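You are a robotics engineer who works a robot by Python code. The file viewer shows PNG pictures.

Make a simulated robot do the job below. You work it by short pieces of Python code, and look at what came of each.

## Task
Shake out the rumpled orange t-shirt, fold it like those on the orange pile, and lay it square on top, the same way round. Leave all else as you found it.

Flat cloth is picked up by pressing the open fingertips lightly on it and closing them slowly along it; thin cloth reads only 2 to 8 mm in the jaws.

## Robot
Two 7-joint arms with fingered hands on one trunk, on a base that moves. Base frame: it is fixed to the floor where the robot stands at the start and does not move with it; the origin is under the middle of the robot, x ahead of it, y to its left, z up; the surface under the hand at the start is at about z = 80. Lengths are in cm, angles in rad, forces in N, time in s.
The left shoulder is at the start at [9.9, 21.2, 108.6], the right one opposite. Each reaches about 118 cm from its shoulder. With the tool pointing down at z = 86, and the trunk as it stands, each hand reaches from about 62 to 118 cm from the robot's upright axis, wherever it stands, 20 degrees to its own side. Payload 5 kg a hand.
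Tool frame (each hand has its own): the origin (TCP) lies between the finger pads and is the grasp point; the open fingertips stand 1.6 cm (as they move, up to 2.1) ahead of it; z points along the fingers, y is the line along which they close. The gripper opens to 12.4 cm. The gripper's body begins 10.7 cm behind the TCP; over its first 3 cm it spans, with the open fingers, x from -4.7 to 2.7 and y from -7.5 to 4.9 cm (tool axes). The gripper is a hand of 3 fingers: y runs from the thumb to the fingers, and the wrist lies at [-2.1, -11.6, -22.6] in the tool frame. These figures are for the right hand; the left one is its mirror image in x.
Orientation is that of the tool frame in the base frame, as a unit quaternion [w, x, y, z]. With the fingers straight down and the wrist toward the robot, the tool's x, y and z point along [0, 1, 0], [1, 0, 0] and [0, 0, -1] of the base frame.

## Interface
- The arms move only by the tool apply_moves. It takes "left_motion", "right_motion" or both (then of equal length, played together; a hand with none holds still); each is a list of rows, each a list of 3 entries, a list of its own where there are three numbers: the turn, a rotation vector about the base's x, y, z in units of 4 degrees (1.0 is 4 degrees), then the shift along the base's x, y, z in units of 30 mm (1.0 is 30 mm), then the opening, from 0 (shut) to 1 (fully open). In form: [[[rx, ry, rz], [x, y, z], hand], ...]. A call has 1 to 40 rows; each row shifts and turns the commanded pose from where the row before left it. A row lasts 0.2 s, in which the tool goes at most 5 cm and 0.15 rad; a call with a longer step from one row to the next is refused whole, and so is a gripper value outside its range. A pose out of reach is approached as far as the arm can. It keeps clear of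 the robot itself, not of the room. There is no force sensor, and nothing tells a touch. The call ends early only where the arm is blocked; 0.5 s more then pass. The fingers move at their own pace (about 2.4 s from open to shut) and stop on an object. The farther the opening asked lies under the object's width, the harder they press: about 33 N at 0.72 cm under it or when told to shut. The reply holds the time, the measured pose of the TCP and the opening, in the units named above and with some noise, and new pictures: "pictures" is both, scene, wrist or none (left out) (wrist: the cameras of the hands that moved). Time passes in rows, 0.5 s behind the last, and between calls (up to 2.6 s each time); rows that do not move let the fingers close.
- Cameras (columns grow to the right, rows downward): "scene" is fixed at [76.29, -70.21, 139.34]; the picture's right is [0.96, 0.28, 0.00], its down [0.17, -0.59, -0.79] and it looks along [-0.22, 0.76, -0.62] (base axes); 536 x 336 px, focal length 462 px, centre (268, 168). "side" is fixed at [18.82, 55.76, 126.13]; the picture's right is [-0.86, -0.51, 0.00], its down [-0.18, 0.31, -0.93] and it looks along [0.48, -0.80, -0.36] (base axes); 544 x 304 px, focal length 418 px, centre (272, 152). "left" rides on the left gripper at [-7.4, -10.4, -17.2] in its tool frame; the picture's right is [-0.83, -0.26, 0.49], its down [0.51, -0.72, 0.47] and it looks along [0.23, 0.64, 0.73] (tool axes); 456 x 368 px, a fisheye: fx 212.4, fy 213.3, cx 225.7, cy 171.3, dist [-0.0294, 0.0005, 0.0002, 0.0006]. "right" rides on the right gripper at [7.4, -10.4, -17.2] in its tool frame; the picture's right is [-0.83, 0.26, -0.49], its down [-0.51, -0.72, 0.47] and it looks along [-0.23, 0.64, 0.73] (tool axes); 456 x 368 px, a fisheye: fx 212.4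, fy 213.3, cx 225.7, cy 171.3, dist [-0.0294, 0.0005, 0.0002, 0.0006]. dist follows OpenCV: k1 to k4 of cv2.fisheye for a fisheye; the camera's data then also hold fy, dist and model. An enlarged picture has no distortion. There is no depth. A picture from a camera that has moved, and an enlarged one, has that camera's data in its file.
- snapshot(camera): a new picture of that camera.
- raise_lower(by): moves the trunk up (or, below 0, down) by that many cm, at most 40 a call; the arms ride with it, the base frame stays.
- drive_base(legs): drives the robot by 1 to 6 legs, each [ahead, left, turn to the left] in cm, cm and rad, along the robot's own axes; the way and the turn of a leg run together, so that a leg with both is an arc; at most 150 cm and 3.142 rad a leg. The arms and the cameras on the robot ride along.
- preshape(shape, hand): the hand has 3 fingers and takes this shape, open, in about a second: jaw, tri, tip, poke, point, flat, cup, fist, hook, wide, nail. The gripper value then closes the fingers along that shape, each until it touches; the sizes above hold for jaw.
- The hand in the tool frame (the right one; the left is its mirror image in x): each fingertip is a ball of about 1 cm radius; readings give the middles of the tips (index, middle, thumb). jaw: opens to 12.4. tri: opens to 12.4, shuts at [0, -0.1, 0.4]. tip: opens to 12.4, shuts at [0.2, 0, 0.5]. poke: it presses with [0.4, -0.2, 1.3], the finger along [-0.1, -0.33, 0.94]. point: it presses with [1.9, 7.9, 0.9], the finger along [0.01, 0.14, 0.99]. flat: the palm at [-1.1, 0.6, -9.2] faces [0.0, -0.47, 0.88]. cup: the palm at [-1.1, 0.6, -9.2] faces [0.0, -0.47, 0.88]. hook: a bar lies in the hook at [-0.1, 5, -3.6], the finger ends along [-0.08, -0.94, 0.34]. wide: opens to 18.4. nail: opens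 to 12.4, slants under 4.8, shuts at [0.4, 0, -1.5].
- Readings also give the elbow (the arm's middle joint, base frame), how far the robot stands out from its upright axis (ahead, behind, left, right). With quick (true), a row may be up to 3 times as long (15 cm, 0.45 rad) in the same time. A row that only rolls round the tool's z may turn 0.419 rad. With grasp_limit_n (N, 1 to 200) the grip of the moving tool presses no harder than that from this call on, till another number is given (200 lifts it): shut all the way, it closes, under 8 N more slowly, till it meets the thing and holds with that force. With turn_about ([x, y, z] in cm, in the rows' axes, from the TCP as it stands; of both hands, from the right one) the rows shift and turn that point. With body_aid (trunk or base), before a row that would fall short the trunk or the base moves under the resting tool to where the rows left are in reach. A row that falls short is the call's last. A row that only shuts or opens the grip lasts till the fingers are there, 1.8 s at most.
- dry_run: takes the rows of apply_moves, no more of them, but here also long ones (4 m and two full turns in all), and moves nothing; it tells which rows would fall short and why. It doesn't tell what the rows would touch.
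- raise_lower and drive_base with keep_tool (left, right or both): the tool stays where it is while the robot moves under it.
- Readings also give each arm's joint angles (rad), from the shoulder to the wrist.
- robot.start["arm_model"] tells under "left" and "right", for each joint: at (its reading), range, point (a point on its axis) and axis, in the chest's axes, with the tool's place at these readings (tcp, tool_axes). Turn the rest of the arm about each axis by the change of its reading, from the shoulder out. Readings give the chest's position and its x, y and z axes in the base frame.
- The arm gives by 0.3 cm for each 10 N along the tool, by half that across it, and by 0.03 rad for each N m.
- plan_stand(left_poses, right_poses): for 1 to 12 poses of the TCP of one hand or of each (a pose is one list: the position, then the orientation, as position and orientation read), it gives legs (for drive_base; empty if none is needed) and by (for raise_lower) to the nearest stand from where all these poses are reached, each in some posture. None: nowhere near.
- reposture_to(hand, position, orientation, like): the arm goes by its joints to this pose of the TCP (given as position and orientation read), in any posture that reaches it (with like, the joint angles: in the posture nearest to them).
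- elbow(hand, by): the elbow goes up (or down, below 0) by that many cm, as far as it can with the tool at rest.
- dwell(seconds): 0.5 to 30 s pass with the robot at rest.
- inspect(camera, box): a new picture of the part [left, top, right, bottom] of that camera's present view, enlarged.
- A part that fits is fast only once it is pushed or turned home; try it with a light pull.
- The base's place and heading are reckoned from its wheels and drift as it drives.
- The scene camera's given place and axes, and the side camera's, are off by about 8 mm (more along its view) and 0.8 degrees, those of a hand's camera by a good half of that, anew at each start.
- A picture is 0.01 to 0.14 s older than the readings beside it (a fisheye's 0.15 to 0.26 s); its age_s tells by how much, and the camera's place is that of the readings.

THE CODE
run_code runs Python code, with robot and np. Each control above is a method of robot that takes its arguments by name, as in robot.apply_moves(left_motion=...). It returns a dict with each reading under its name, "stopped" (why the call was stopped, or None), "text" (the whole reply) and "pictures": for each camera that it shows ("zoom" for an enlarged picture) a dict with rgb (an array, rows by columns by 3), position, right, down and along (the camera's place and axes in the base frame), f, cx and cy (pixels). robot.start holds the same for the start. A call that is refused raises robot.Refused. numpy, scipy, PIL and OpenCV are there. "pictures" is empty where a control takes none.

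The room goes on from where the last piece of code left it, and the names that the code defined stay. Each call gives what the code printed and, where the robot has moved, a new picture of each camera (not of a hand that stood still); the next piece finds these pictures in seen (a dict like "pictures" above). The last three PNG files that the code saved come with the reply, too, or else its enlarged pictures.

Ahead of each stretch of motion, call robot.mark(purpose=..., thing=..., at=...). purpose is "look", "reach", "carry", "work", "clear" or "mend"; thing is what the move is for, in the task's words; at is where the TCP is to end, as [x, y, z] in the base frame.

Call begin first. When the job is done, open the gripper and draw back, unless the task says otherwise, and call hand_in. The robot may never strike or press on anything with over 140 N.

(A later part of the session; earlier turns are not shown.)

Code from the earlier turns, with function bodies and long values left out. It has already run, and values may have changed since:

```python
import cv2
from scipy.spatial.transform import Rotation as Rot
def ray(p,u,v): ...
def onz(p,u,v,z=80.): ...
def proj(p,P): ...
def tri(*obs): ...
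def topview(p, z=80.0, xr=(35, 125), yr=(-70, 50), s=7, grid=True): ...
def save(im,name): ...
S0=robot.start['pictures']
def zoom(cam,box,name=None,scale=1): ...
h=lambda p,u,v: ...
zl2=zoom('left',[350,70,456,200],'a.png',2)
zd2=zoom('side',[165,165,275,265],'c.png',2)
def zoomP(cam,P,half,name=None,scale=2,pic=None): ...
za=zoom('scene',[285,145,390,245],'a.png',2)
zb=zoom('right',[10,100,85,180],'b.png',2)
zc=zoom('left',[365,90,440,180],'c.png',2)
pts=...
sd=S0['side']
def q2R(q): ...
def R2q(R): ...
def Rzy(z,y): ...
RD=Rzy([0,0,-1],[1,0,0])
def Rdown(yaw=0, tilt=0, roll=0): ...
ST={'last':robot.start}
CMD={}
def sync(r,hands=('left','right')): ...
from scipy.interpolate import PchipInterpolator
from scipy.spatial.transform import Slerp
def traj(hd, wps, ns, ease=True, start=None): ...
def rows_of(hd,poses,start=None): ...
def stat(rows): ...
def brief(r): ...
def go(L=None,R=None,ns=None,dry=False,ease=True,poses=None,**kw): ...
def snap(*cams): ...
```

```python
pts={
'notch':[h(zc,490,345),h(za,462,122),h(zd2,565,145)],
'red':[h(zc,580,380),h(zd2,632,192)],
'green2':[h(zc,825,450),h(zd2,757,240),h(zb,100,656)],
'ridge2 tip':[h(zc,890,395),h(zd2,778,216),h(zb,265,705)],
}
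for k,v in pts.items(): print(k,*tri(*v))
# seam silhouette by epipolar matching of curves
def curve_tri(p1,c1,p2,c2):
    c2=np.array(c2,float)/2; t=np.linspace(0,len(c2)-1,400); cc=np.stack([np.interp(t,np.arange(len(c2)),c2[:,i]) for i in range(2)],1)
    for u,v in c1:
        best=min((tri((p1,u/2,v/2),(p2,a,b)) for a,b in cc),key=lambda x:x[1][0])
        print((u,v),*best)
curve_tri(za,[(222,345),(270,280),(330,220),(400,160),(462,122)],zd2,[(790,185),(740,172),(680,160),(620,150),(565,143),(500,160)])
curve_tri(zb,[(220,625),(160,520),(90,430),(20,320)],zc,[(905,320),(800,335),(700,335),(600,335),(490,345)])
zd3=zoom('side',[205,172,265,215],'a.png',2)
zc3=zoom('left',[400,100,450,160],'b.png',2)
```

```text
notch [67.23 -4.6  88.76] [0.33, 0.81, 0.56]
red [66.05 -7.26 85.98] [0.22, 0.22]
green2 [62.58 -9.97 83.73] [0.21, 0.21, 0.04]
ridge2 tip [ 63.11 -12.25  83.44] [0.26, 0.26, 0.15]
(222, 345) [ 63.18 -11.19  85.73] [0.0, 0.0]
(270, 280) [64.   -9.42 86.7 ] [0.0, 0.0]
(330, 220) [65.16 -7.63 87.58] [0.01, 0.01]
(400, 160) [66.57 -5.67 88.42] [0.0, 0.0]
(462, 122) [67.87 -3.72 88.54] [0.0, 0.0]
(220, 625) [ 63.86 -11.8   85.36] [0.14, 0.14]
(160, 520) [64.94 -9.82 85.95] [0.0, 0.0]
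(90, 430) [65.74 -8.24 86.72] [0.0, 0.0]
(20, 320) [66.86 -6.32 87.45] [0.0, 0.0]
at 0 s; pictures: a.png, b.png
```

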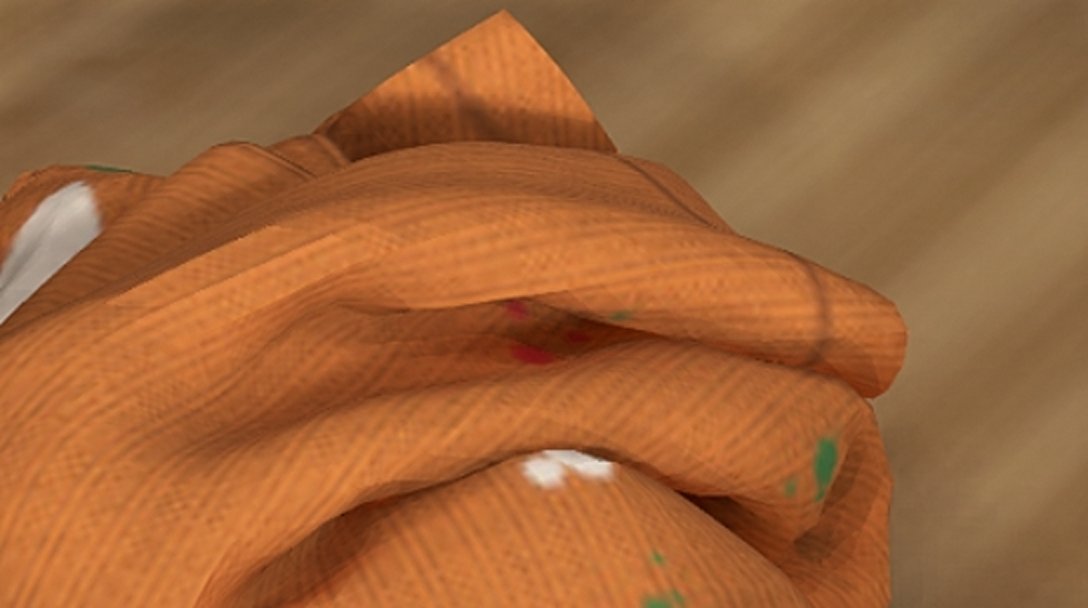

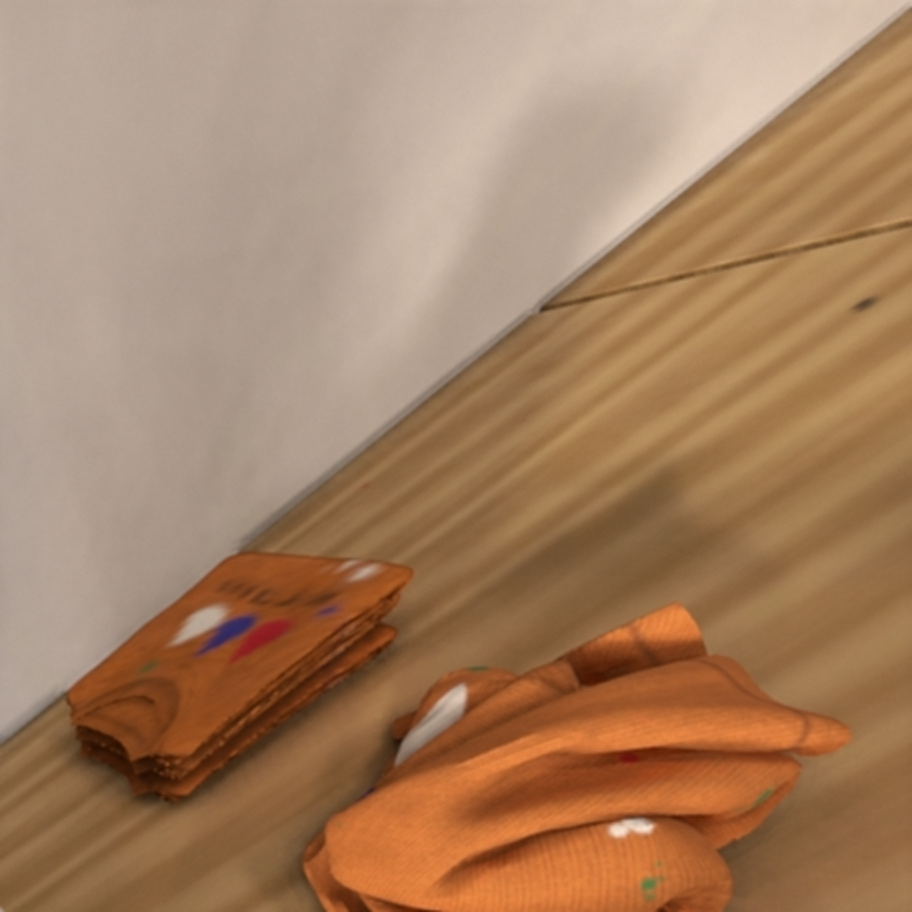

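```python
w1=zoom('side',[400,0,544,304],'a.png',2)
w2=zoom('right',[200,250,400,368],'b.png',2)
w3=zoom('left',[250,230,456,368],'c.png',2)
for w in (w2,w3): print(w['along'],w['f'])
```

```text
[ 0.64 -0.23 -0.73] 195.9
[ 0.64  0.23 -0.73] 225.0
at 0 s; pictures: a.png, b.png, c.png
```

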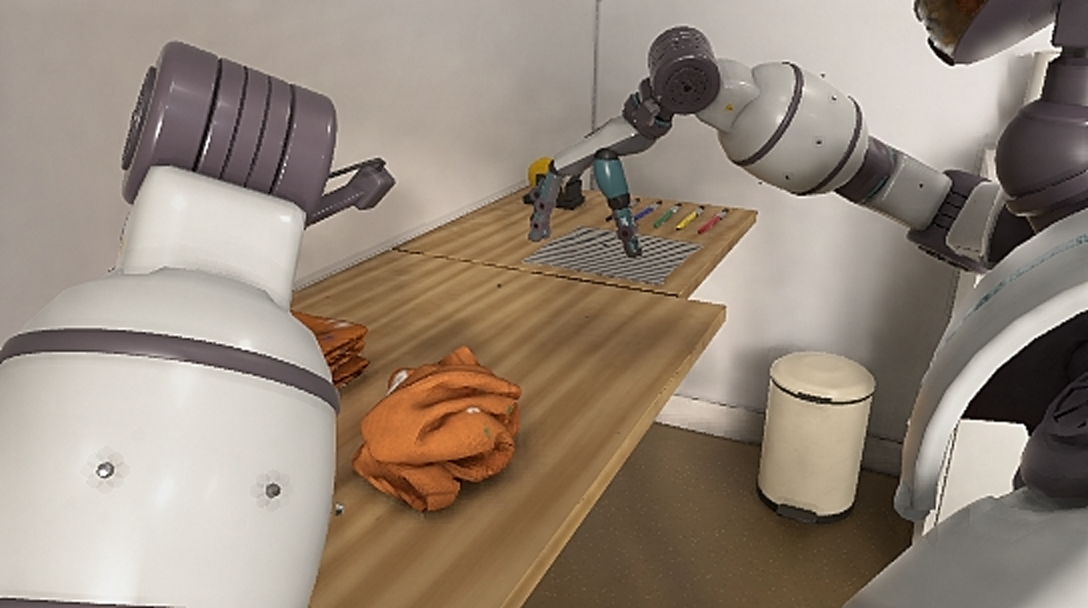

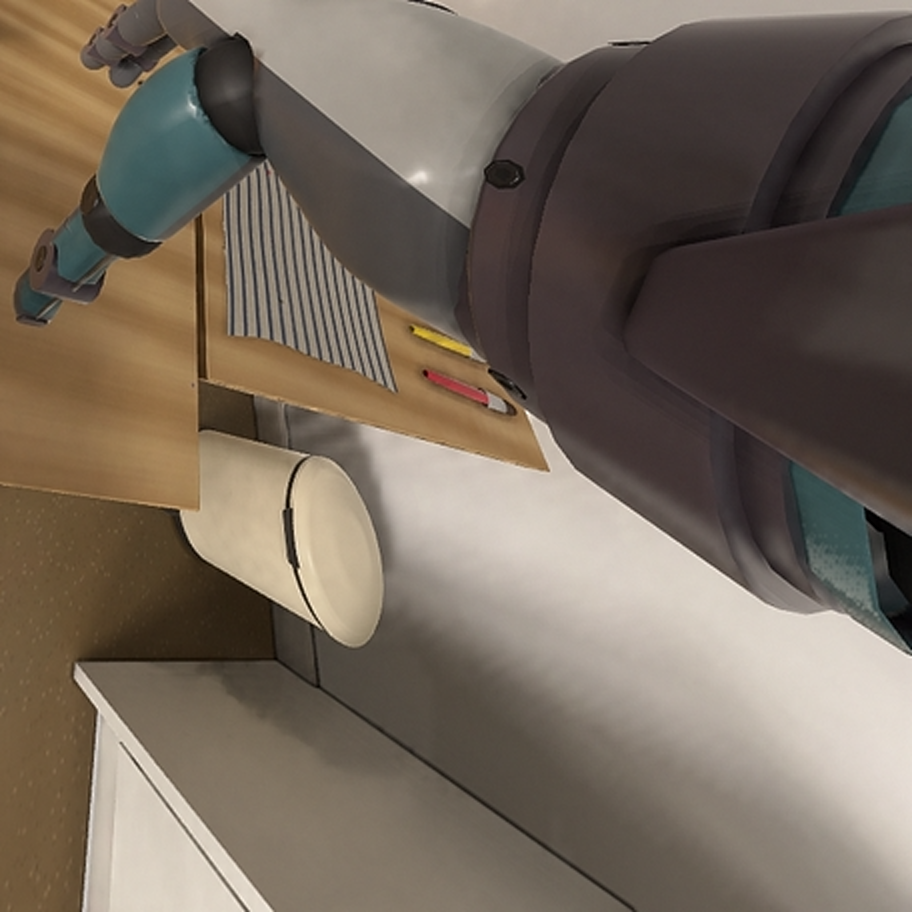

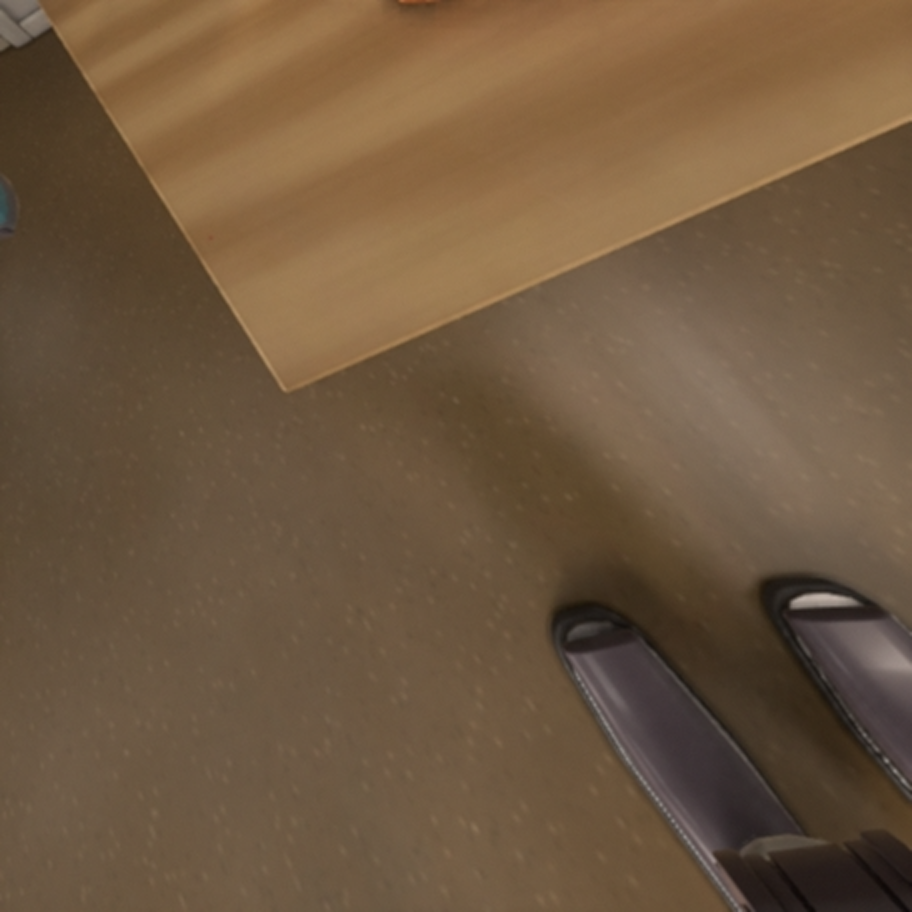

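```python
print('cab corner',onz(w2,75/2,662/2,0),'wall',onz(w2,275/2,660/2,0), 'bin',onz(w2,180/2,520/2,0))
RA=Rzy([0.5,-0.05,-0.86],[0.80,-0.42,0.45])
print(RA.as_matrix())
PA=np.array([65.2,-10.6,86.2])
r=go(L=[(PA-9*RA.as_matrix()[:,2],RA,0.4),(PA,RA,0.4)],ns=[12,5],dry=True)
print(r.keys())
print(robot.plan_stand(left_poses=[list(PA)+R2q(RA),[75,-25,145]+R2q(Rdown(0,70)),[60,-22,82]+R2q(Rdown(6,0)),[104,-10,88]+R2q(Rdown(6,0))],right_poses=[[62,-55,82]+R2q(Rdown(6,0)),[108,-50,82]+R2q(Rdown(6,0))])['text'])
```

```text
cab corner [  24.71 -109.93    0.  ] wall [  30.27 -166.35    0.  ] bin [  48.12 -134.52    0.  ]
[[ 0.38  0.78  0.5 ]
 [ 0.91 -0.41 -0.05]
 [ 0.17  0.48 -0.86]]
{'left': (17, np.float64(4.62), np.float64(0.057))}
every row is in reach
left fingertips at the last pose, as now bent (base frame): [[70.6, -14.5, 89.1], [71.6, -12.2, 89.4], [59.7, -7.7, 82.6]]
dict_keys(['stopped', 'text', 'every row is in reach', 'left fingertips at the last pose, as now bent (base frame)', 'pictures'])
legs: [[30.0, 0.0, 0.0]]
by: 20.0
at 0 s; pictures: scene, side
```

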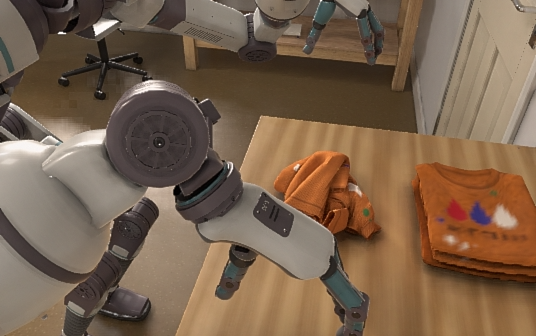

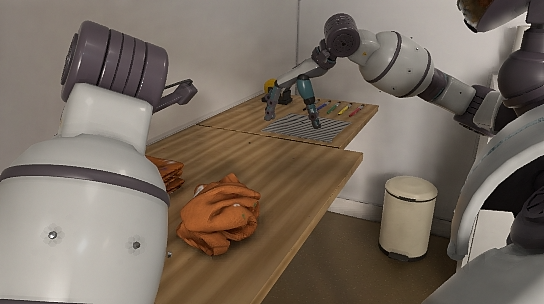

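```python
AM=robot.start['arm_model']
from scipy.optimize import least_squares
def rod(a,t):
    K=np.array([[0,-a[2],a[1]],[a[2],0,-a[0]],[-a[1],a[0],0]]); return np.eye(3)+np.sin(t)*K+(1-np.cos(t))*K@K
def fk(hd,q,chest):
    m=AM[hd]; Rm=np.eye(3); t=np.zeros(3); pts=[]; axs=[]
    for i in range(7):
        p=np.array(m['point'][i]); a=np.array(m['axis'][i]); a=a/np.linalg.norm(a)
        pts.append(Rm@p+t); axs.append(Rm@a)
        Ri=rod(a,q[i]-m['at'][i]); t=t+Rm@(p-Ri@p); Rm=Rm@Ri
    cp,cR=chest
    P=cp+cR@(Rm@np.array(m['tcp'])+t); Rt=cR@Rm@np.array(m['tool_axes']).T
    return P,Rt,np.array(pts)@cR.T+cp,np.array(axs)@cR.T
def chest_of(r): return np.array(r['chest position'],float),np.array(r['chest axes'],float).T
def ik(hd,P,R,chest,q0,it=80):
    lo,hi=np.array(AM[hd]['range']).T; q=np.clip(np.array(q0,float),lo,hi); Rm=R.as_matrix()
    for k in range(it):
        p,Rt,pts,axs=fk(hd,q,chest)
        e=np.concatenate([(np.array(P)-p)/30,Rot.from_matrix(Rm@Rt.T).as_rotvec()])
        if np.linalg.norm(e)<2e-3: break
        J=np.concatenate([np.cross(axs,p-pts)/30,axs],1).T
        act=np.ones(7,bool)
        for _ in range(3):
            Jm=J*act; dq=Jm.T@np.linalg.solve(Jm@Jm.T+0.002*np.eye(6),e)
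            bad=((q<=lo+1e-6)&(dq<0))|((q>=hi-1e-6)&(dq>0))
            if not bad.any(): break
            act&=~bad
        dq*=min(1,0.3/max(1e-9,np.abs(dq).max())); q=np.clip(q+dq,lo,hi)
    return q,np.linalg.norm(e),pts
ch=chest_of(robot.start)
for hd in('left','right'): print(fk(hd,robot.start[hd+'_joint angles'],ch)[0],robot.start[hd+'_position'])
def rmap(hd,Rf,z,chest,xs=range(50,125,8),ys=range(40,-50,-10),q0=None):
    for x in list(xs)[::-1]:
        print(x,' '.join('#' if ik(hd,[x,y,z],Rf,chest,q0 or ST['last'][hd+'_joint angles'],50)[1]<0.01 else '.' for y in ys))
for hd in ('left','right'):
    print(hd,'down z82'); rmap(hd,RD,82,ch)
print('left high tilt70'); rmap('left',Rdown(0,70),145,ch)
print('left high tilt30'); rmap('left',Rdown(0,30),135,ch)
```

```text
[64.56 27.2  96.45] [64.56, 27.17, 96.31]
[ 69.47 -39.21  94.38] [69.52, -39.22, 94.36]
left down z82
122 . . . . . . . . .
114 . . # . . . . . .
106 # # # # # # . . .
98 # # # # # # # # .
90 # # # # # # # # .
82 # # # # # # # # #
74 # # # # # # # # #
66 # # # # # # # # #
58 # # # # # # # # #
50 # . . . . # # # #
right down z82
122 . . . . . . . . .
114 . . . . . . . . .
106 . . . # # # # # #
98 . # # # # # # # #
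90 . # # # # # # # #
82 # # # # # # # # #
74 # # # # # # # # #
66 # # # # # # # # #
58 # # # # # # # # #
50 # # # # . . . . #
left high tilt70
122 . . . . . . . . .
114 # # # # # # . . .
106 # # # # # # # . .
98 # # # # # # # # .
90 # # # # # # # # #
82 # # # # # # # # #
74 # # # # # # # # #
66 # # # # # # # # #
58 # # # # # # # # #
50 # # # # # . . . #
left high tilt30
122 . . . . . . . . .
114 . # # # . . . . .
106 # # # # # # . . .
98 # # # # # # # # .
90 # # # # # # # # .
82 # # # # # # # # #
74 # # # # # # # # #
66 # # # # # # # # #
58 # # # # # # # # #
50 # # # # # # # # #
at 0 s; pictures: none, as the robot has not moved
```

```python
robot.mark(purpose='reach',thing='rumpled orange t-shirt',at=[65.2,-10.6,86.2])
r=robot.drive_base(legs=[[1,-25,0.1]])
print(r['text']); sync(r)
```

```text
t: 3.2
left_position: [63.6, 9.18, 96.39]
left_orientation: [0.001, 0.668, 0.744, 0.0]
left_finger_gap: 12.35
left_shape: jaw
left_fingertips: [[-0.89, 7.08, 0.4], [1.67, 7.1, 0.55], [0.05, -7.16, 0.24]]
left_joint angles: [1.398, 0.768, -0.251, 2.281, 0.88, -2.009, 0.707]
left_elbow: [32.91, 32.68, 85.98]
right_position: [75.71, -56.19, 94.18]
right_orientation: [-0.001, 0.668, 0.744, 0.001]
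right_finger_gap: 12.36
right_shape: jaw
right_fingertips: [[0.89, 7.13, 0.36], [-1.64, 7.16, 0.55], [0.0, -7.14, 0.19]]
right_joint angles: [1.422, 1.19, -0.443, 2.084, -2.039, 1.522, -2.505]
right_elbow: [34.99, -86.36, 97.19]
trunk travel left (down, up): [-27.5, 28.8]
robot x, y, heading: [2.29, -24.65, 0.108]
stands out: [79.1, 29.7, 63.2, 74.5]
chest position: [10.49, -23.73, 109.87]
chest axes: [[0.8026, 0.0872, -0.5901], [-0.1079, 0.9942, 0.0003], [0.5867, 0.0634, 0.8073]]
at 3 s; pictures: scene, right, left, side
```

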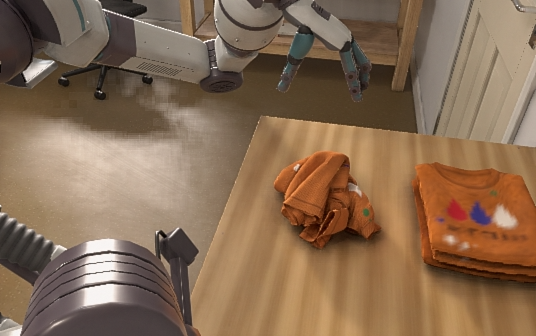

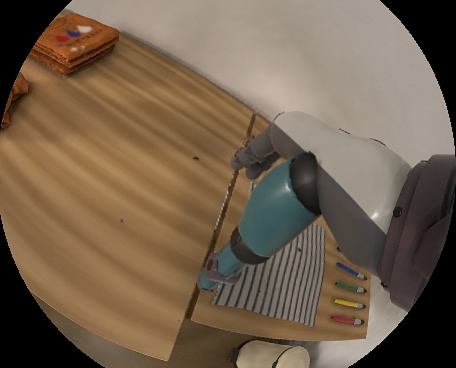

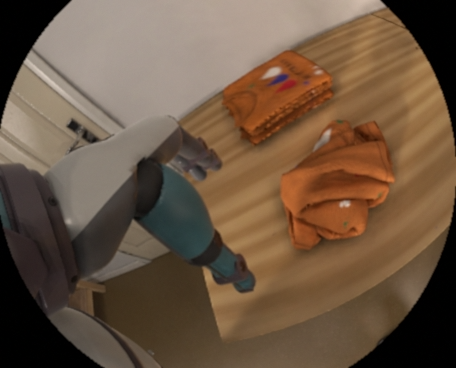

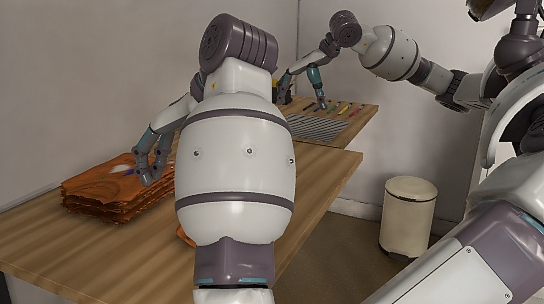

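```python
S1=dict(seen)
print('table corner',onz(S1['left'],223,342,79.8),onz(S1['right'],168,362,79.8))
za=zoom('scene',[270,145,390,255],'a.png',2)
zc=zoom('left',[290,110,400,250],'c.png',2)
for P in [(63.0,-12.8,84.5),(62.74,-3.72,86.48),(62.58,-9.97,83.73),(61.43,5.79,81.01)]:
    print(proj(zc,P)*2,proj(za,P)*2)
```

```text
table corner [48.33 21.8  79.8 ] [ 56.62 -62.64  79.8 ]
[751.81 433.94] [275.   381.21]
[354.51 558.39] [342.66 135.87]
[623.36 508.08] [284.45 334.43]
[ 60.11 770.66] [362.99  91.  ]
at 3 s; pictures: a.png, c.png
```

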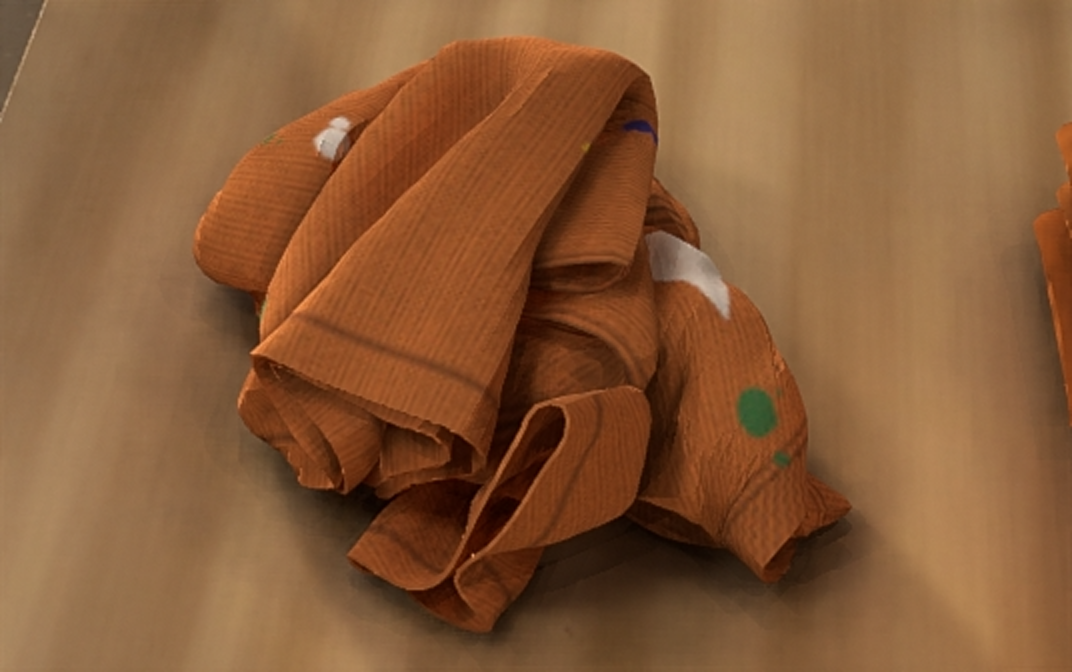

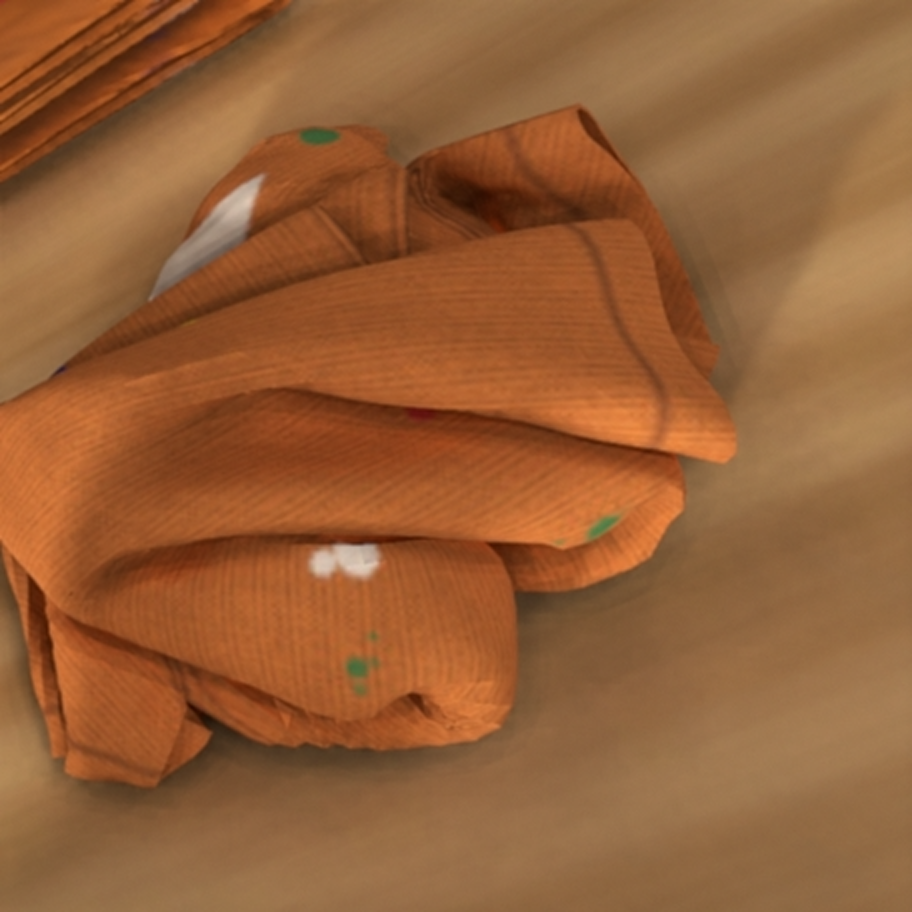

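```python
RA=Rzy([0.55,-0.08,-0.83],[0.78,-0.40,0.5])
PA=np.array([65.4,-10.7,86.3]); zA=RA.as_matrix()[:,2]
robot.mark(purpose='reach',thing='hem corner of the orange t-shirt',at=list(PA))
W=[([61.5,-3,96],None,0.4),(PA-5*zA,RA,0.28)]
W[0]=(W[0][0],Slerp([0,1],Rot.concatenate([CMD['left'][1],RA]))(0.6),0.45)
go(L=W,ns=[6,5],dry=True)
r=go(L=W,ns=[6,5])
print(r['left_fingertips'])
```

```text
{'left': (11, np.float64(2.75), np.float64(0.079))}
left hand would fall short: row 6, 7, 8, 9, 10, 11 (row 6: joint 4 at its end (1 is at the shoulder); short by 2.0 cm and 0.07 rad; the last pose is in reach with the trunk moved by 10.0 cm; with body_aid the robot looks for a place from which the rows are in reach)
left fingertips at the last pose, as now bent (base frame): [[67.8, -13.9, 93.7], [68.8, -11.7, 94.0], [57.3, -7.5, 86.4]]
{'left': (11, np.float64(2.75), np.float64(0.079))}
!! left off by 10.83
t: 4.8
left_position: [61.76, -1.07, 96.06]
left_orientation: [0.097, 0.751, 0.644, 0.111]
left_finger_gap: 6.0
left_shape: jaw
left_fingertips: [[-0.8, 3.7, 0.41], [1.46, 3.96, 0.49], [0.03, -4.08, 0.42]]
left_joint angles: [1.388, 0.859, -0.443, 2.51, 0.777, -1.667, 0.757]
left_elbow: [30.54, 34.91, 87.39]
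left hand out of reach, approached as far as the arm can: row 6 (row 6: joint 4 at its end (1 is at the shoulder); short by 2.0 cm and 0.07 rad)
right_position: [75.7, -56.15, 94.2]
right_orientation: [-0.001, 0.668, 0.744, 0.001]
right_finger_gap: 12.36
right_shape: jaw
right_fingertips: [[0.89, 7.13, 0.36], [-1.64, 7.16, 0.55], [0.0, -7.14, 0.19]]
right_joint angles: [1.422, 1.19, -0.443, 2.084, -2.039, 1.522, -2.505]
right_elbow: [34.99, -86.36, 97.19]
left joints allow a turn about the tool's z of: [4.189, 0.0]
trunk travel left (down, up): [-27.5, 28.8]
robot x, y, heading: [2.29, -24.65, 0.108]
stands out: [79.0, 29.7, 65.4, 74.4]
chest position: [10.47, -23.7, 109.86]
chest axes: [[0.8026, 0.0871, -0.5901], [-0.108, 0.9941, -0.0001], [0.5866, 0.0638, 0.8074]]
t 4.8 stopped None
  left [61.76 -1.07 96.06] z [ 0.29 -0.   -0.96] y [ 0.95 -0.15  0.29] gap 6.0 q [ 1.39  0.86 -0.44  2.51  0.78 -1.67  0.76] elb [30.54 34.91 87.39]
  right [ 75.7  -56.15  94.2 ] z [-0.  0. -1.] y [0.99 0.11 0.  ] gap 12.36 q [ 1.42  1.19 -0.44  2.08 -2.04  1.52 -2.5 ] elb [ 34.99 -86.36  97.19]
[[-0.8, 3.7, 0.41], [1.46, 3.96, 0.49], [0.03, -4.08, 0.42]]
at 5 s; pictures: scene, left, side
```

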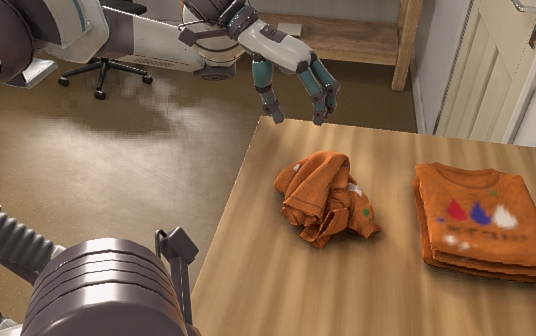

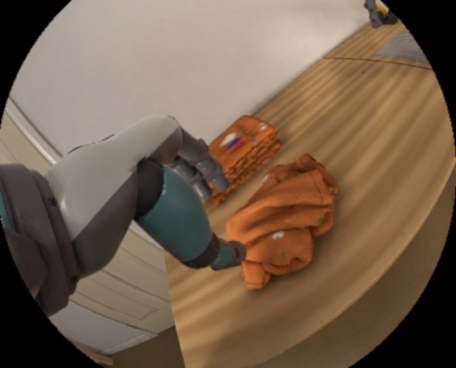

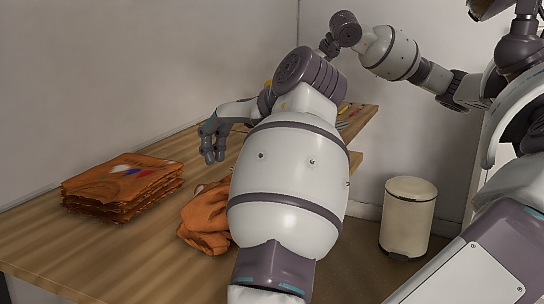

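```python
def go(L=None,R=None,ns=None,dry=False,ease=True,poses=None,force=False,**kw):
    ps=dict(poses or {})
    if L is not None: ps['left']=traj('left',L,ns,ease)
    if R is not None: ps['right']=traj('right',R,ns,ease)
    rows={hd:rows_of(hd,p) for hd,p in ps.items()}
    print({hd:(len(v),)+tuple(map(float,stat(v))) for hd,v in rows.items()})
    args={hd+'_motion':v for hd,v in rows.items()}
    d=robot.dry_run(**args); ok='every row is in reach' in d['text']
    if dry: print(d['text'].split('\n')[0] if ok else d['text']); return ok
    if not ok and not force: print(d['text']); raise RuntimeError('not in reach; nothing moved')
    r=robot.apply_moves(**args,**kw)
    ST['last']=r
    for hd,p in ps.items():
        CMD[hd]=list(p[-1])
        e=np.linalg.norm(np.array(r[hd+'_position'])-p[-1][0])
        if r['stopped'] or e>1.5:
            print('!!',hd,'off by',round(e,2)); print(r['text']); CMD[hd][0]=np.array(r[hd+'_position'],float); CMD[hd][1]=q2R(r[hd+'_orientation'])
            brief(r); raise RuntimeError('move ended off')
    brief(r); return r
CMD['left'][2]=0.48
r=robot.raise_lower(by=14,keep_tool='left'); print(r['text']); sync(r)
go(L=[(PA-5*zA,RA,0.28),(PA,RA,0.28)],ns=[6,4],dry=True)
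```

```text
t: 7.4
left_position: [61.89, -1.04, 95.98]
left_orientation: [0.097, 0.751, 0.643, 0.11]
left_finger_gap: 5.63
left_shape: jaw
left_fingertips: [[-0.8, 3.7, 0.41], [1.55, 3.73, 0.5], [0.01, -3.88, 0.38]]
left_joint angles: [0.991, 0.918, -0.559, 2.447, 0.506, -1.372, 0.757]
left_elbow: [20.39, 35.77, 96.31]
right_position: [75.59, -56.14, 108.16]
right_orientation: [-0.002, 0.668, 0.744, 0.0]
right_finger_gap: 12.36
right_shape: jaw
right_fingertips: [[0.89, 7.13, 0.36], [-1.64, 7.16, 0.55], [0.0, -7.14, 0.19]]
right_joint angles: [1.426, 1.189, -0.586, 2.025, -2.025, 1.492, -2.505]
right_elbow: [34.25, -86.82, 112.62]
trunk travel left (down, up): [-41.5, 14.8]
robot x, y, heading: [2.29, -24.66, 0.108]
stands out: [79.0, 26.6, 67.1, 74.2]
chest position: [8.04, -24.02, 122.98]
chest axes: [[0.8718, 0.0947, -0.4806], [-0.1079, 0.9942, 0.0], [0.4778, 0.0519, 0.877]]
{'left': (10, 2.51, 0.066)}
every row is in reach
at 7 s; pictures: scene, right, left, side
```

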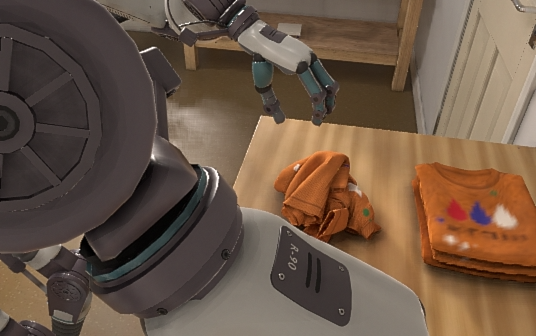

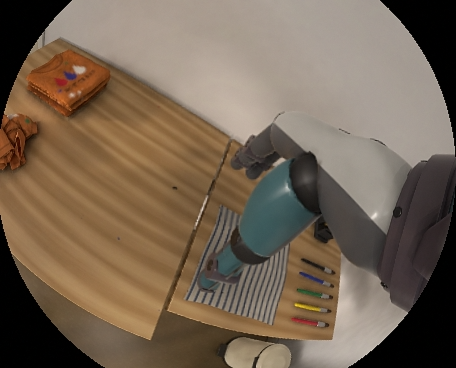

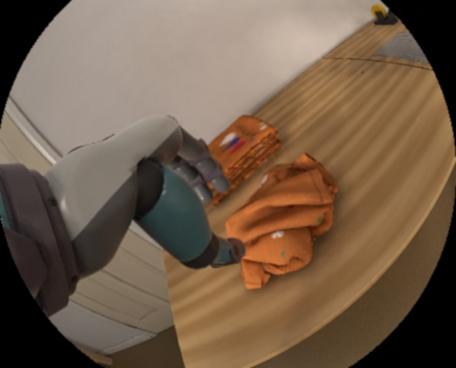

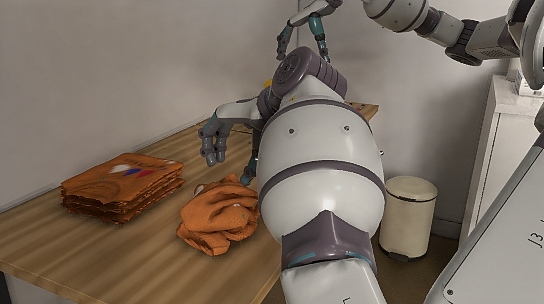

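```python
r=go(L=[(PA-4*zA+[0,0,0.5],RA,0.28)],ns=[6])
print(r['left_fingertips'])
def tips(r,hd): return np.array(r[hd+'_position'])+q2R(r[hd+'_orientation']).apply(np.array(r[hd+'_fingertips']))
def overlay(p,Ps,name,scale=2,rad=1.0,cols=None):
    im=cv2.resize(p['rgb'],None,fx=scale,fy=scale,interpolation=cv2.INTER_CUBIC)
    for i,P in enumerate(Ps):
        u,v=proj(p,P)*scale; rr=int(rad*p['f']*scale/np.linalg.norm(np.array(P)-p['position']))
        cv2.circle(im,(int(u),int(v)),max(rr,2),(cols[i] if cols else (0,255,255)),1)
    save(im,name)
T=tips(r,'left'); T2=T+(PA-np.array(r['left_position']))
print(T,T2)
zs=zoomP('scene',PA+[0,0,2],60); overlay(zs,list(T)+list(T2),'a.png')
zl=zoomP('left',PA,45); overlay(zl,list(T)+list(T2),'b.png')
```

```text
{'left': (6, 2.67, 0.066)}
t 9.0 stopped None
  left [ 63.06 -10.48  90.04] z [ 0.55 -0.08 -0.83] y [ 0.75 -0.4   0.53] gap 3.34 q [ 0.82  0.82 -0.71  2.4   0.09 -0.94  0.63] elb [17.34 31.5  90.45]
  right [ 75.65 -56.18 108.34] z [-0.  0. -1.] y [0.99 0.11 0.  ] gap 12.36 q [ 1.42  1.19 -0.59  2.02 -2.03  1.49 -2.5 ] elb [ 34.13 -86.33 112.59]
[[-0.76, 2.49, 0.48], [1.57, 2.78, 0.45], [0.01, -2.64, 0.37]]
[[ 64.9  -12.2   90.85]
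 [ 65.97 -10.18  91.4 ]
 [ 61.3   -9.45  88.32]] [[ 67.24 -12.42  87.11]
 [ 68.31 -10.4   87.66]
 [ 63.64  -9.67  84.58]]
at 9 s; pictures: scene, left, side, a.png, b.png
```

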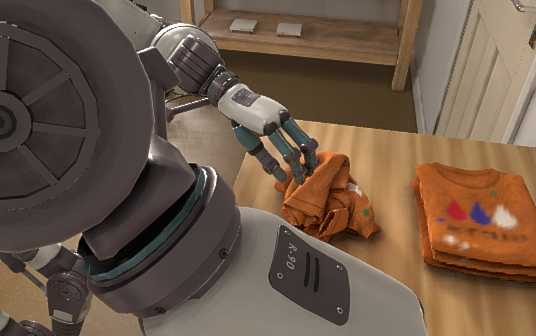

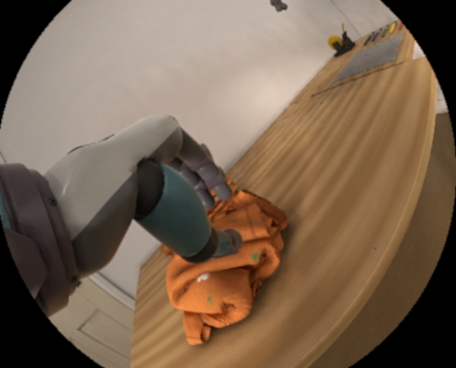

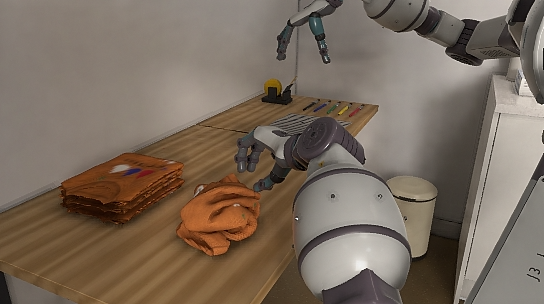

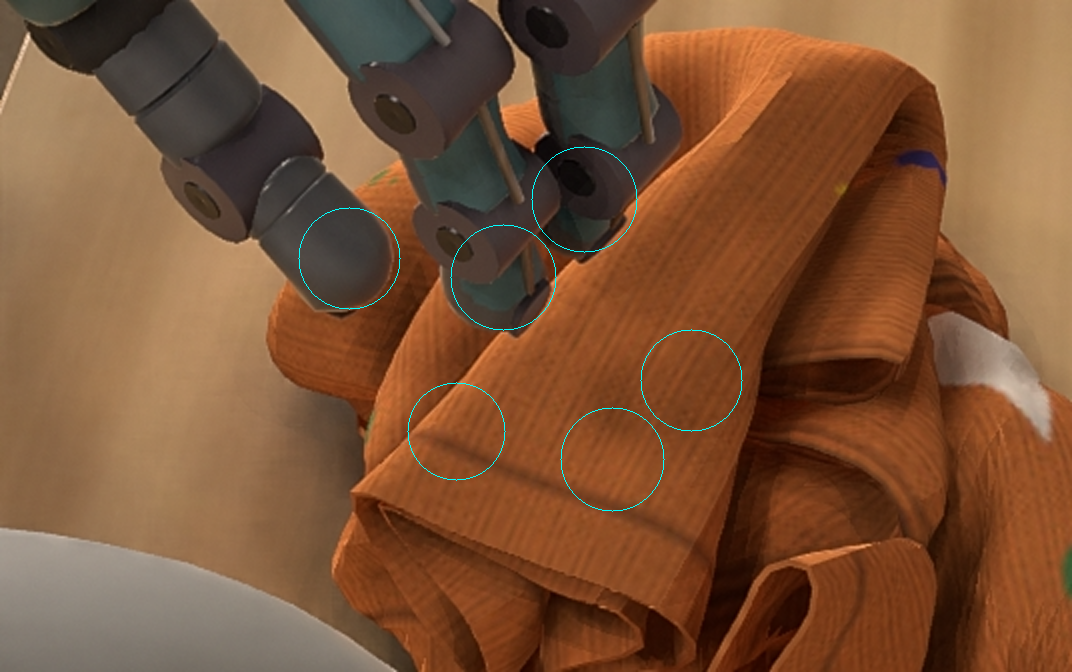

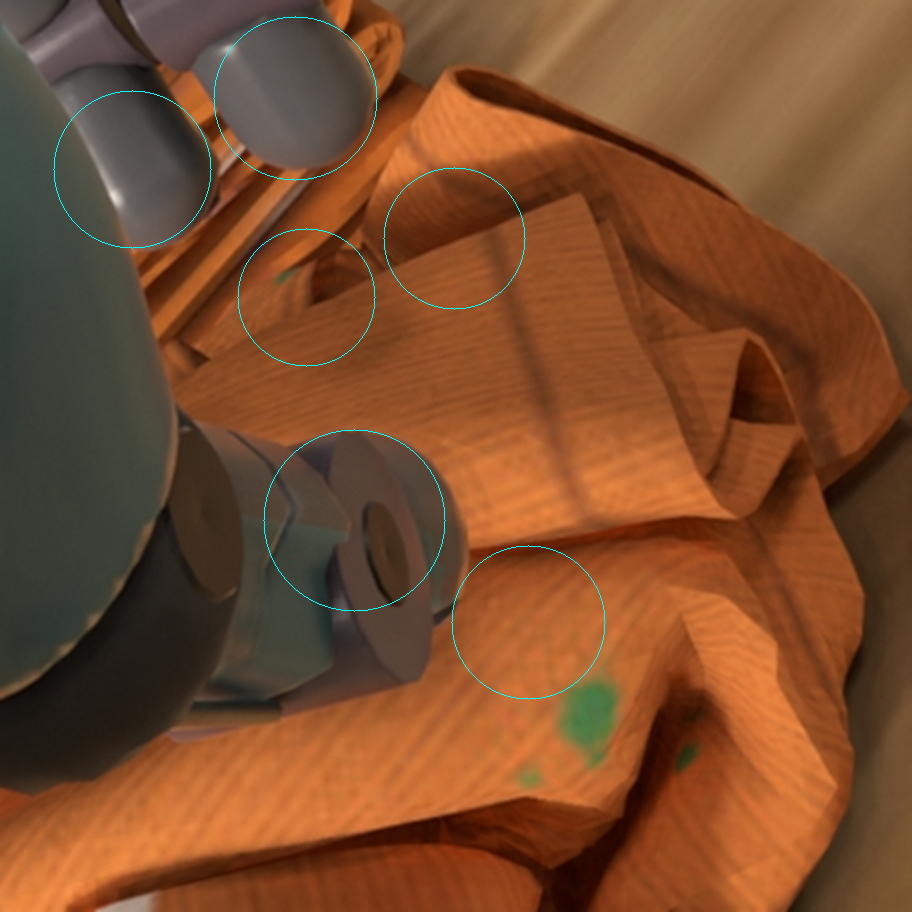

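```python
PA=np.array([65.5,-10.8,86.4])
r=go(L=[(PA+[-1.3,0.5,0.5],RA,0.28),(PA,RA,0.28),(PA,RA,0.0),(PA,RA,0.0)],ns=[3,2,5,2])
robot.mark(purpose='work',thing='lift the orange t-shirt by its hem corner',at=[68,-20,100])
r=go(L=[(PA+[0,-1,9],RA,0)],ns=[5])
zs=zoomP('scene',PA+[0,0,5],70,'a.png')
zl=zoomP('left',CMD['left'][0],60,'b.png')
```

```text
{'left': (12, 1.52, 0.0)}
t 12.4 stopped None
  left [ 65.38 -10.9   86.52] z [ 0.55 -0.08 -0.83] y [ 0.75 -0.39  0.54] gap 0.67 q [ 0.8   0.78 -0.73  2.31  0.05 -0.87  0.61] elb [17.28 30.48 88.68]
  right [ 75.64 -56.19 108.37] z [-0.  0. -1.] y [0.99 0.11 0.  ] gap 12.36 q [ 1.42  1.19 -0.59  2.02 -2.03  1.49 -2.5 ] elb [ 34.13 -86.33 112.59]
{'left': (5, 2.68, 0.0)}
t 14.3 stopped None
  left [ 65.46 -11.83  95.42] z [ 0.55 -0.08 -0.83] y [ 0.75 -0.39  0.54] gap 0.44 q [ 0.96  0.77 -0.71  2.41  0.2  -1.07  0.59] elb [22.31 30.21 90.88]
  right [ 75.64 -56.18 108.37] z [-0.  0. -1.] y [0.99 0.11 0.  ] gap 12.36 q [ 1.43  1.19 -0.59  2.02 -2.02  1.49 -2.5 ] elb [ 34.3  -86.76 112.39]
at 16 s; pictures: scene, left, side, a.png, b.png
```

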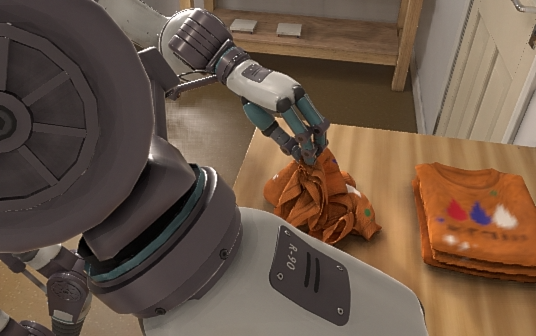

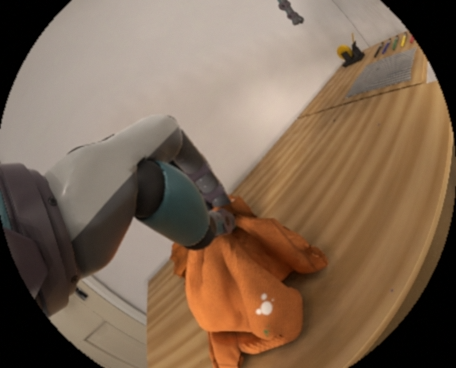

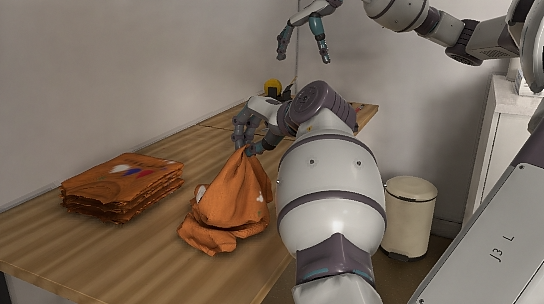

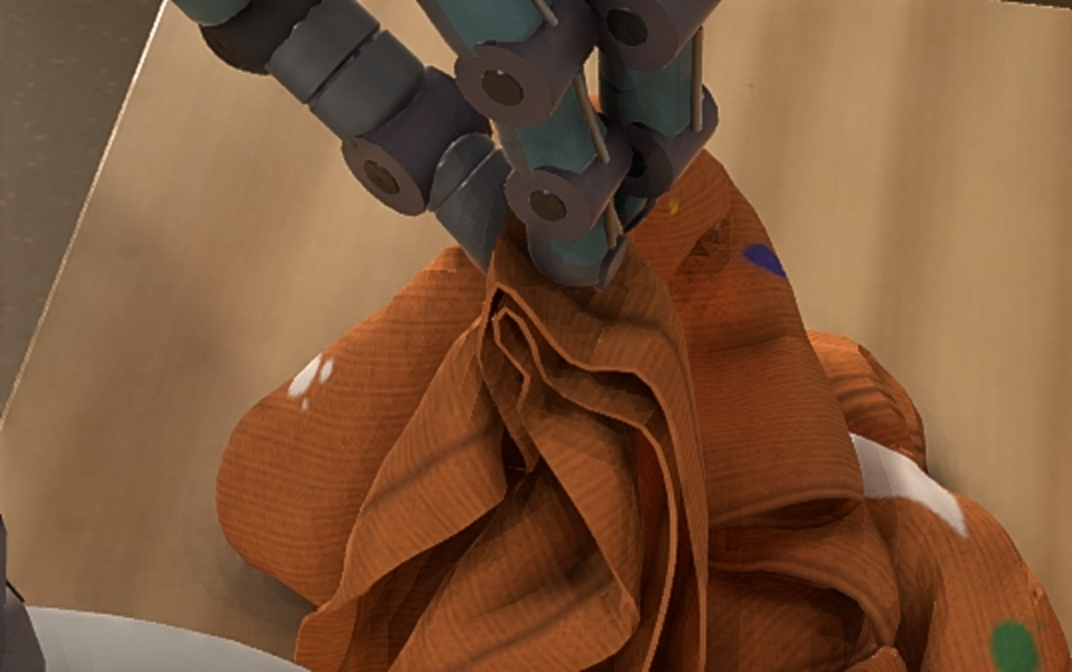

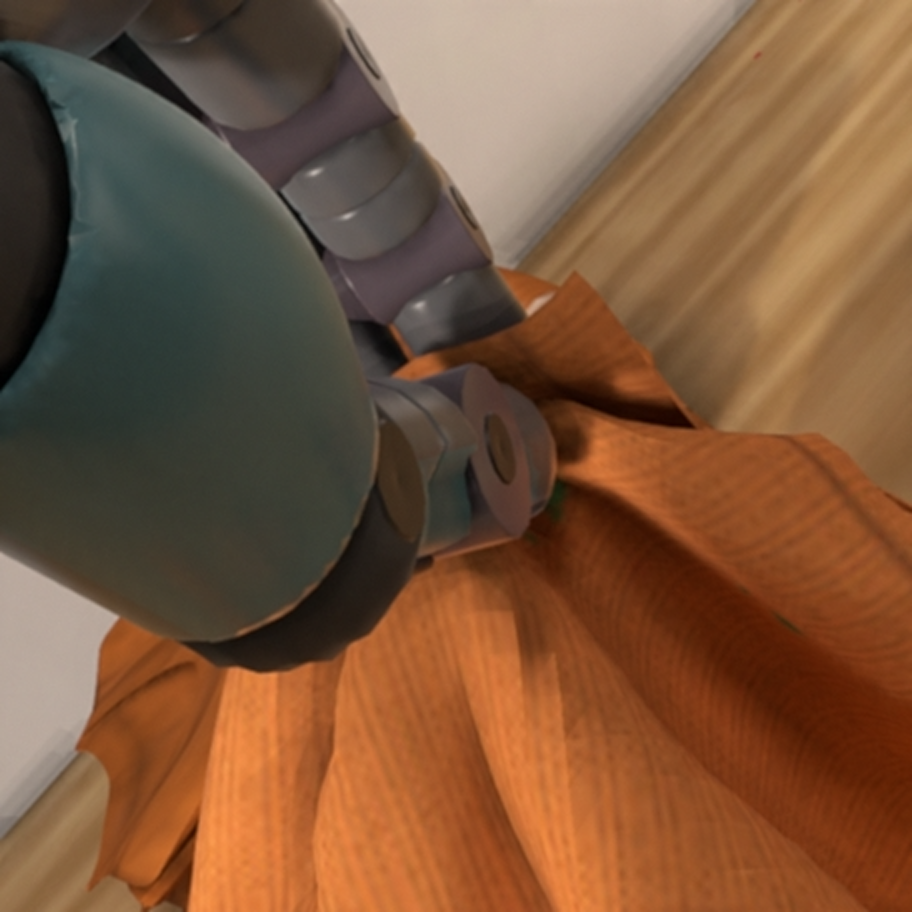

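```python
RLh=Rdown(-15,50)
RRr=Rdown(40,45)
Lw=[([68,-15,115],Slerp([0,1],Rot.concatenate([RA,RLh]))(0.5),0),([74,-20,138],RLh,0)]
Rw=[([70,-54,108],Slerp([0,1],Rot.concatenate([CMD['right'][1],RRr]))(0.5),0.8),([68,-48,108],RRr,0.6)]
if go(L=Lw,R=Rw,ns=[7,9],dry=True):
    robot.mark(purpose='work',thing='lift the orange t-shirt so that it hangs out',at=[74,-20,138])
    r=go(L=Lw,R=Rw,ns=[7,9])
```

```text
{'left': (16, 3.8, 0.025), 'right': (16, 1.16, 0.07)}
every row is in reach
{'left': (16, 3.8, 0.025), 'right': (16, 1.16, 0.07)}
t 19.9 stopped None
  left [ 73.92 -19.8  138.  ] z [ 0.74 -0.19 -0.64] y [ 0.62 -0.17  0.77] gap 0.44 q [ 1.71  0.34 -0.59  2.19  0.38 -1.5   0.67] elb [ 49.57  15.68 108.77]
  right [ 67.93 -48.06 108.17] z [ 0.55  0.45 -0.71] y [0.54 0.45 0.71] gap 7.55 q [ 2.12  1.66 -1.78  2.3  -2.88  0.07 -1.94] elb [ 16.77 -92.7  121.63]
at 20 s; pictures: scene, right, left, side
```

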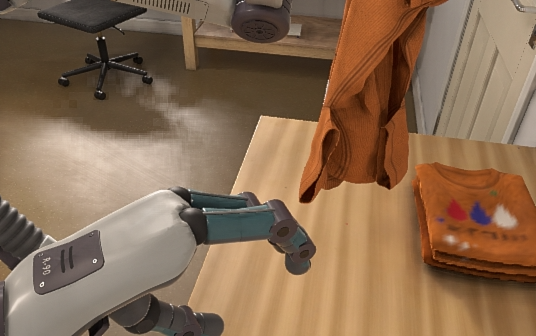

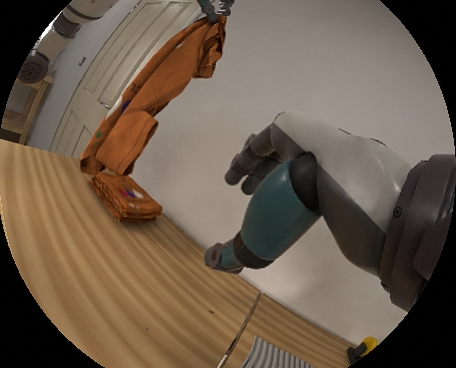

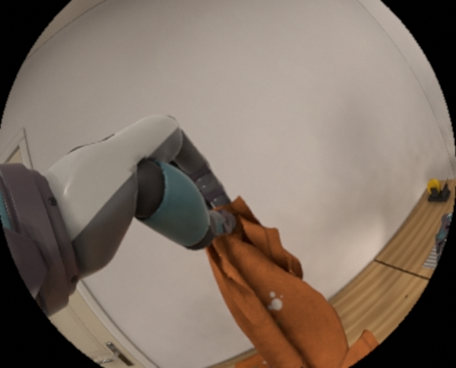

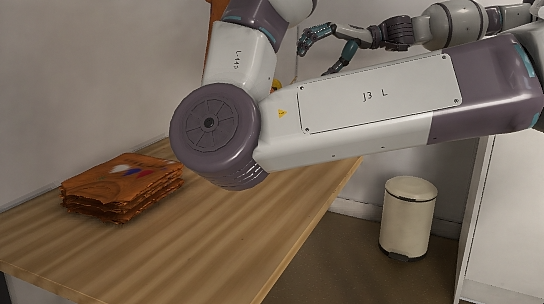

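```python
def upright(p,P,name,fov=60,size=(800,1000),ret=False):
    # re-render picture p as a level pinhole view toward P
    o=np.array(p['position'],float); a=np.array(P,float)-o; a/=np.linalg.norm(a)
    rt=np.cross(a,[0,0,1.]); rt/=np.linalg.norm(rt); dn=np.cross(a,rt)
    W,H=size; f=max(W,H)/2/np.tan(np.radians(fov/2))
    U,V=np.meshgrid(np.arange(W)-W/2,np.arange(H)-H/2)
    D=a+U[...,None]*rt/f+V[...,None]*dn/f
    uv=proj(p,o+D).astype(np.float32)
    im=cv2.remap(np.ascontiguousarray(p['rgb']),uv[...,0],uv[...,1],cv2.INTER_CUBIC)
    q=dict(position=o,right=rt,down=dn,along=a,f=f,cx=W/2,cy=H/2,rgb=im)
    if name: save(im,name)
    return q
zr=zoom('right',[120,5,240,125],'a.png',2)
zs=zoom('scene',[280,0,470,210],'b.png',2)
zl=zoom('left',[190,180,380,368],'c.png',2)
print(zr['f'],zr['cx'],zr['cy'],zr['along'])
```

```text
477.5 386.0 561.5 [ 0.89  0.45 -0.06]
at 22 s; pictures: a.png, b.png, c.png
```

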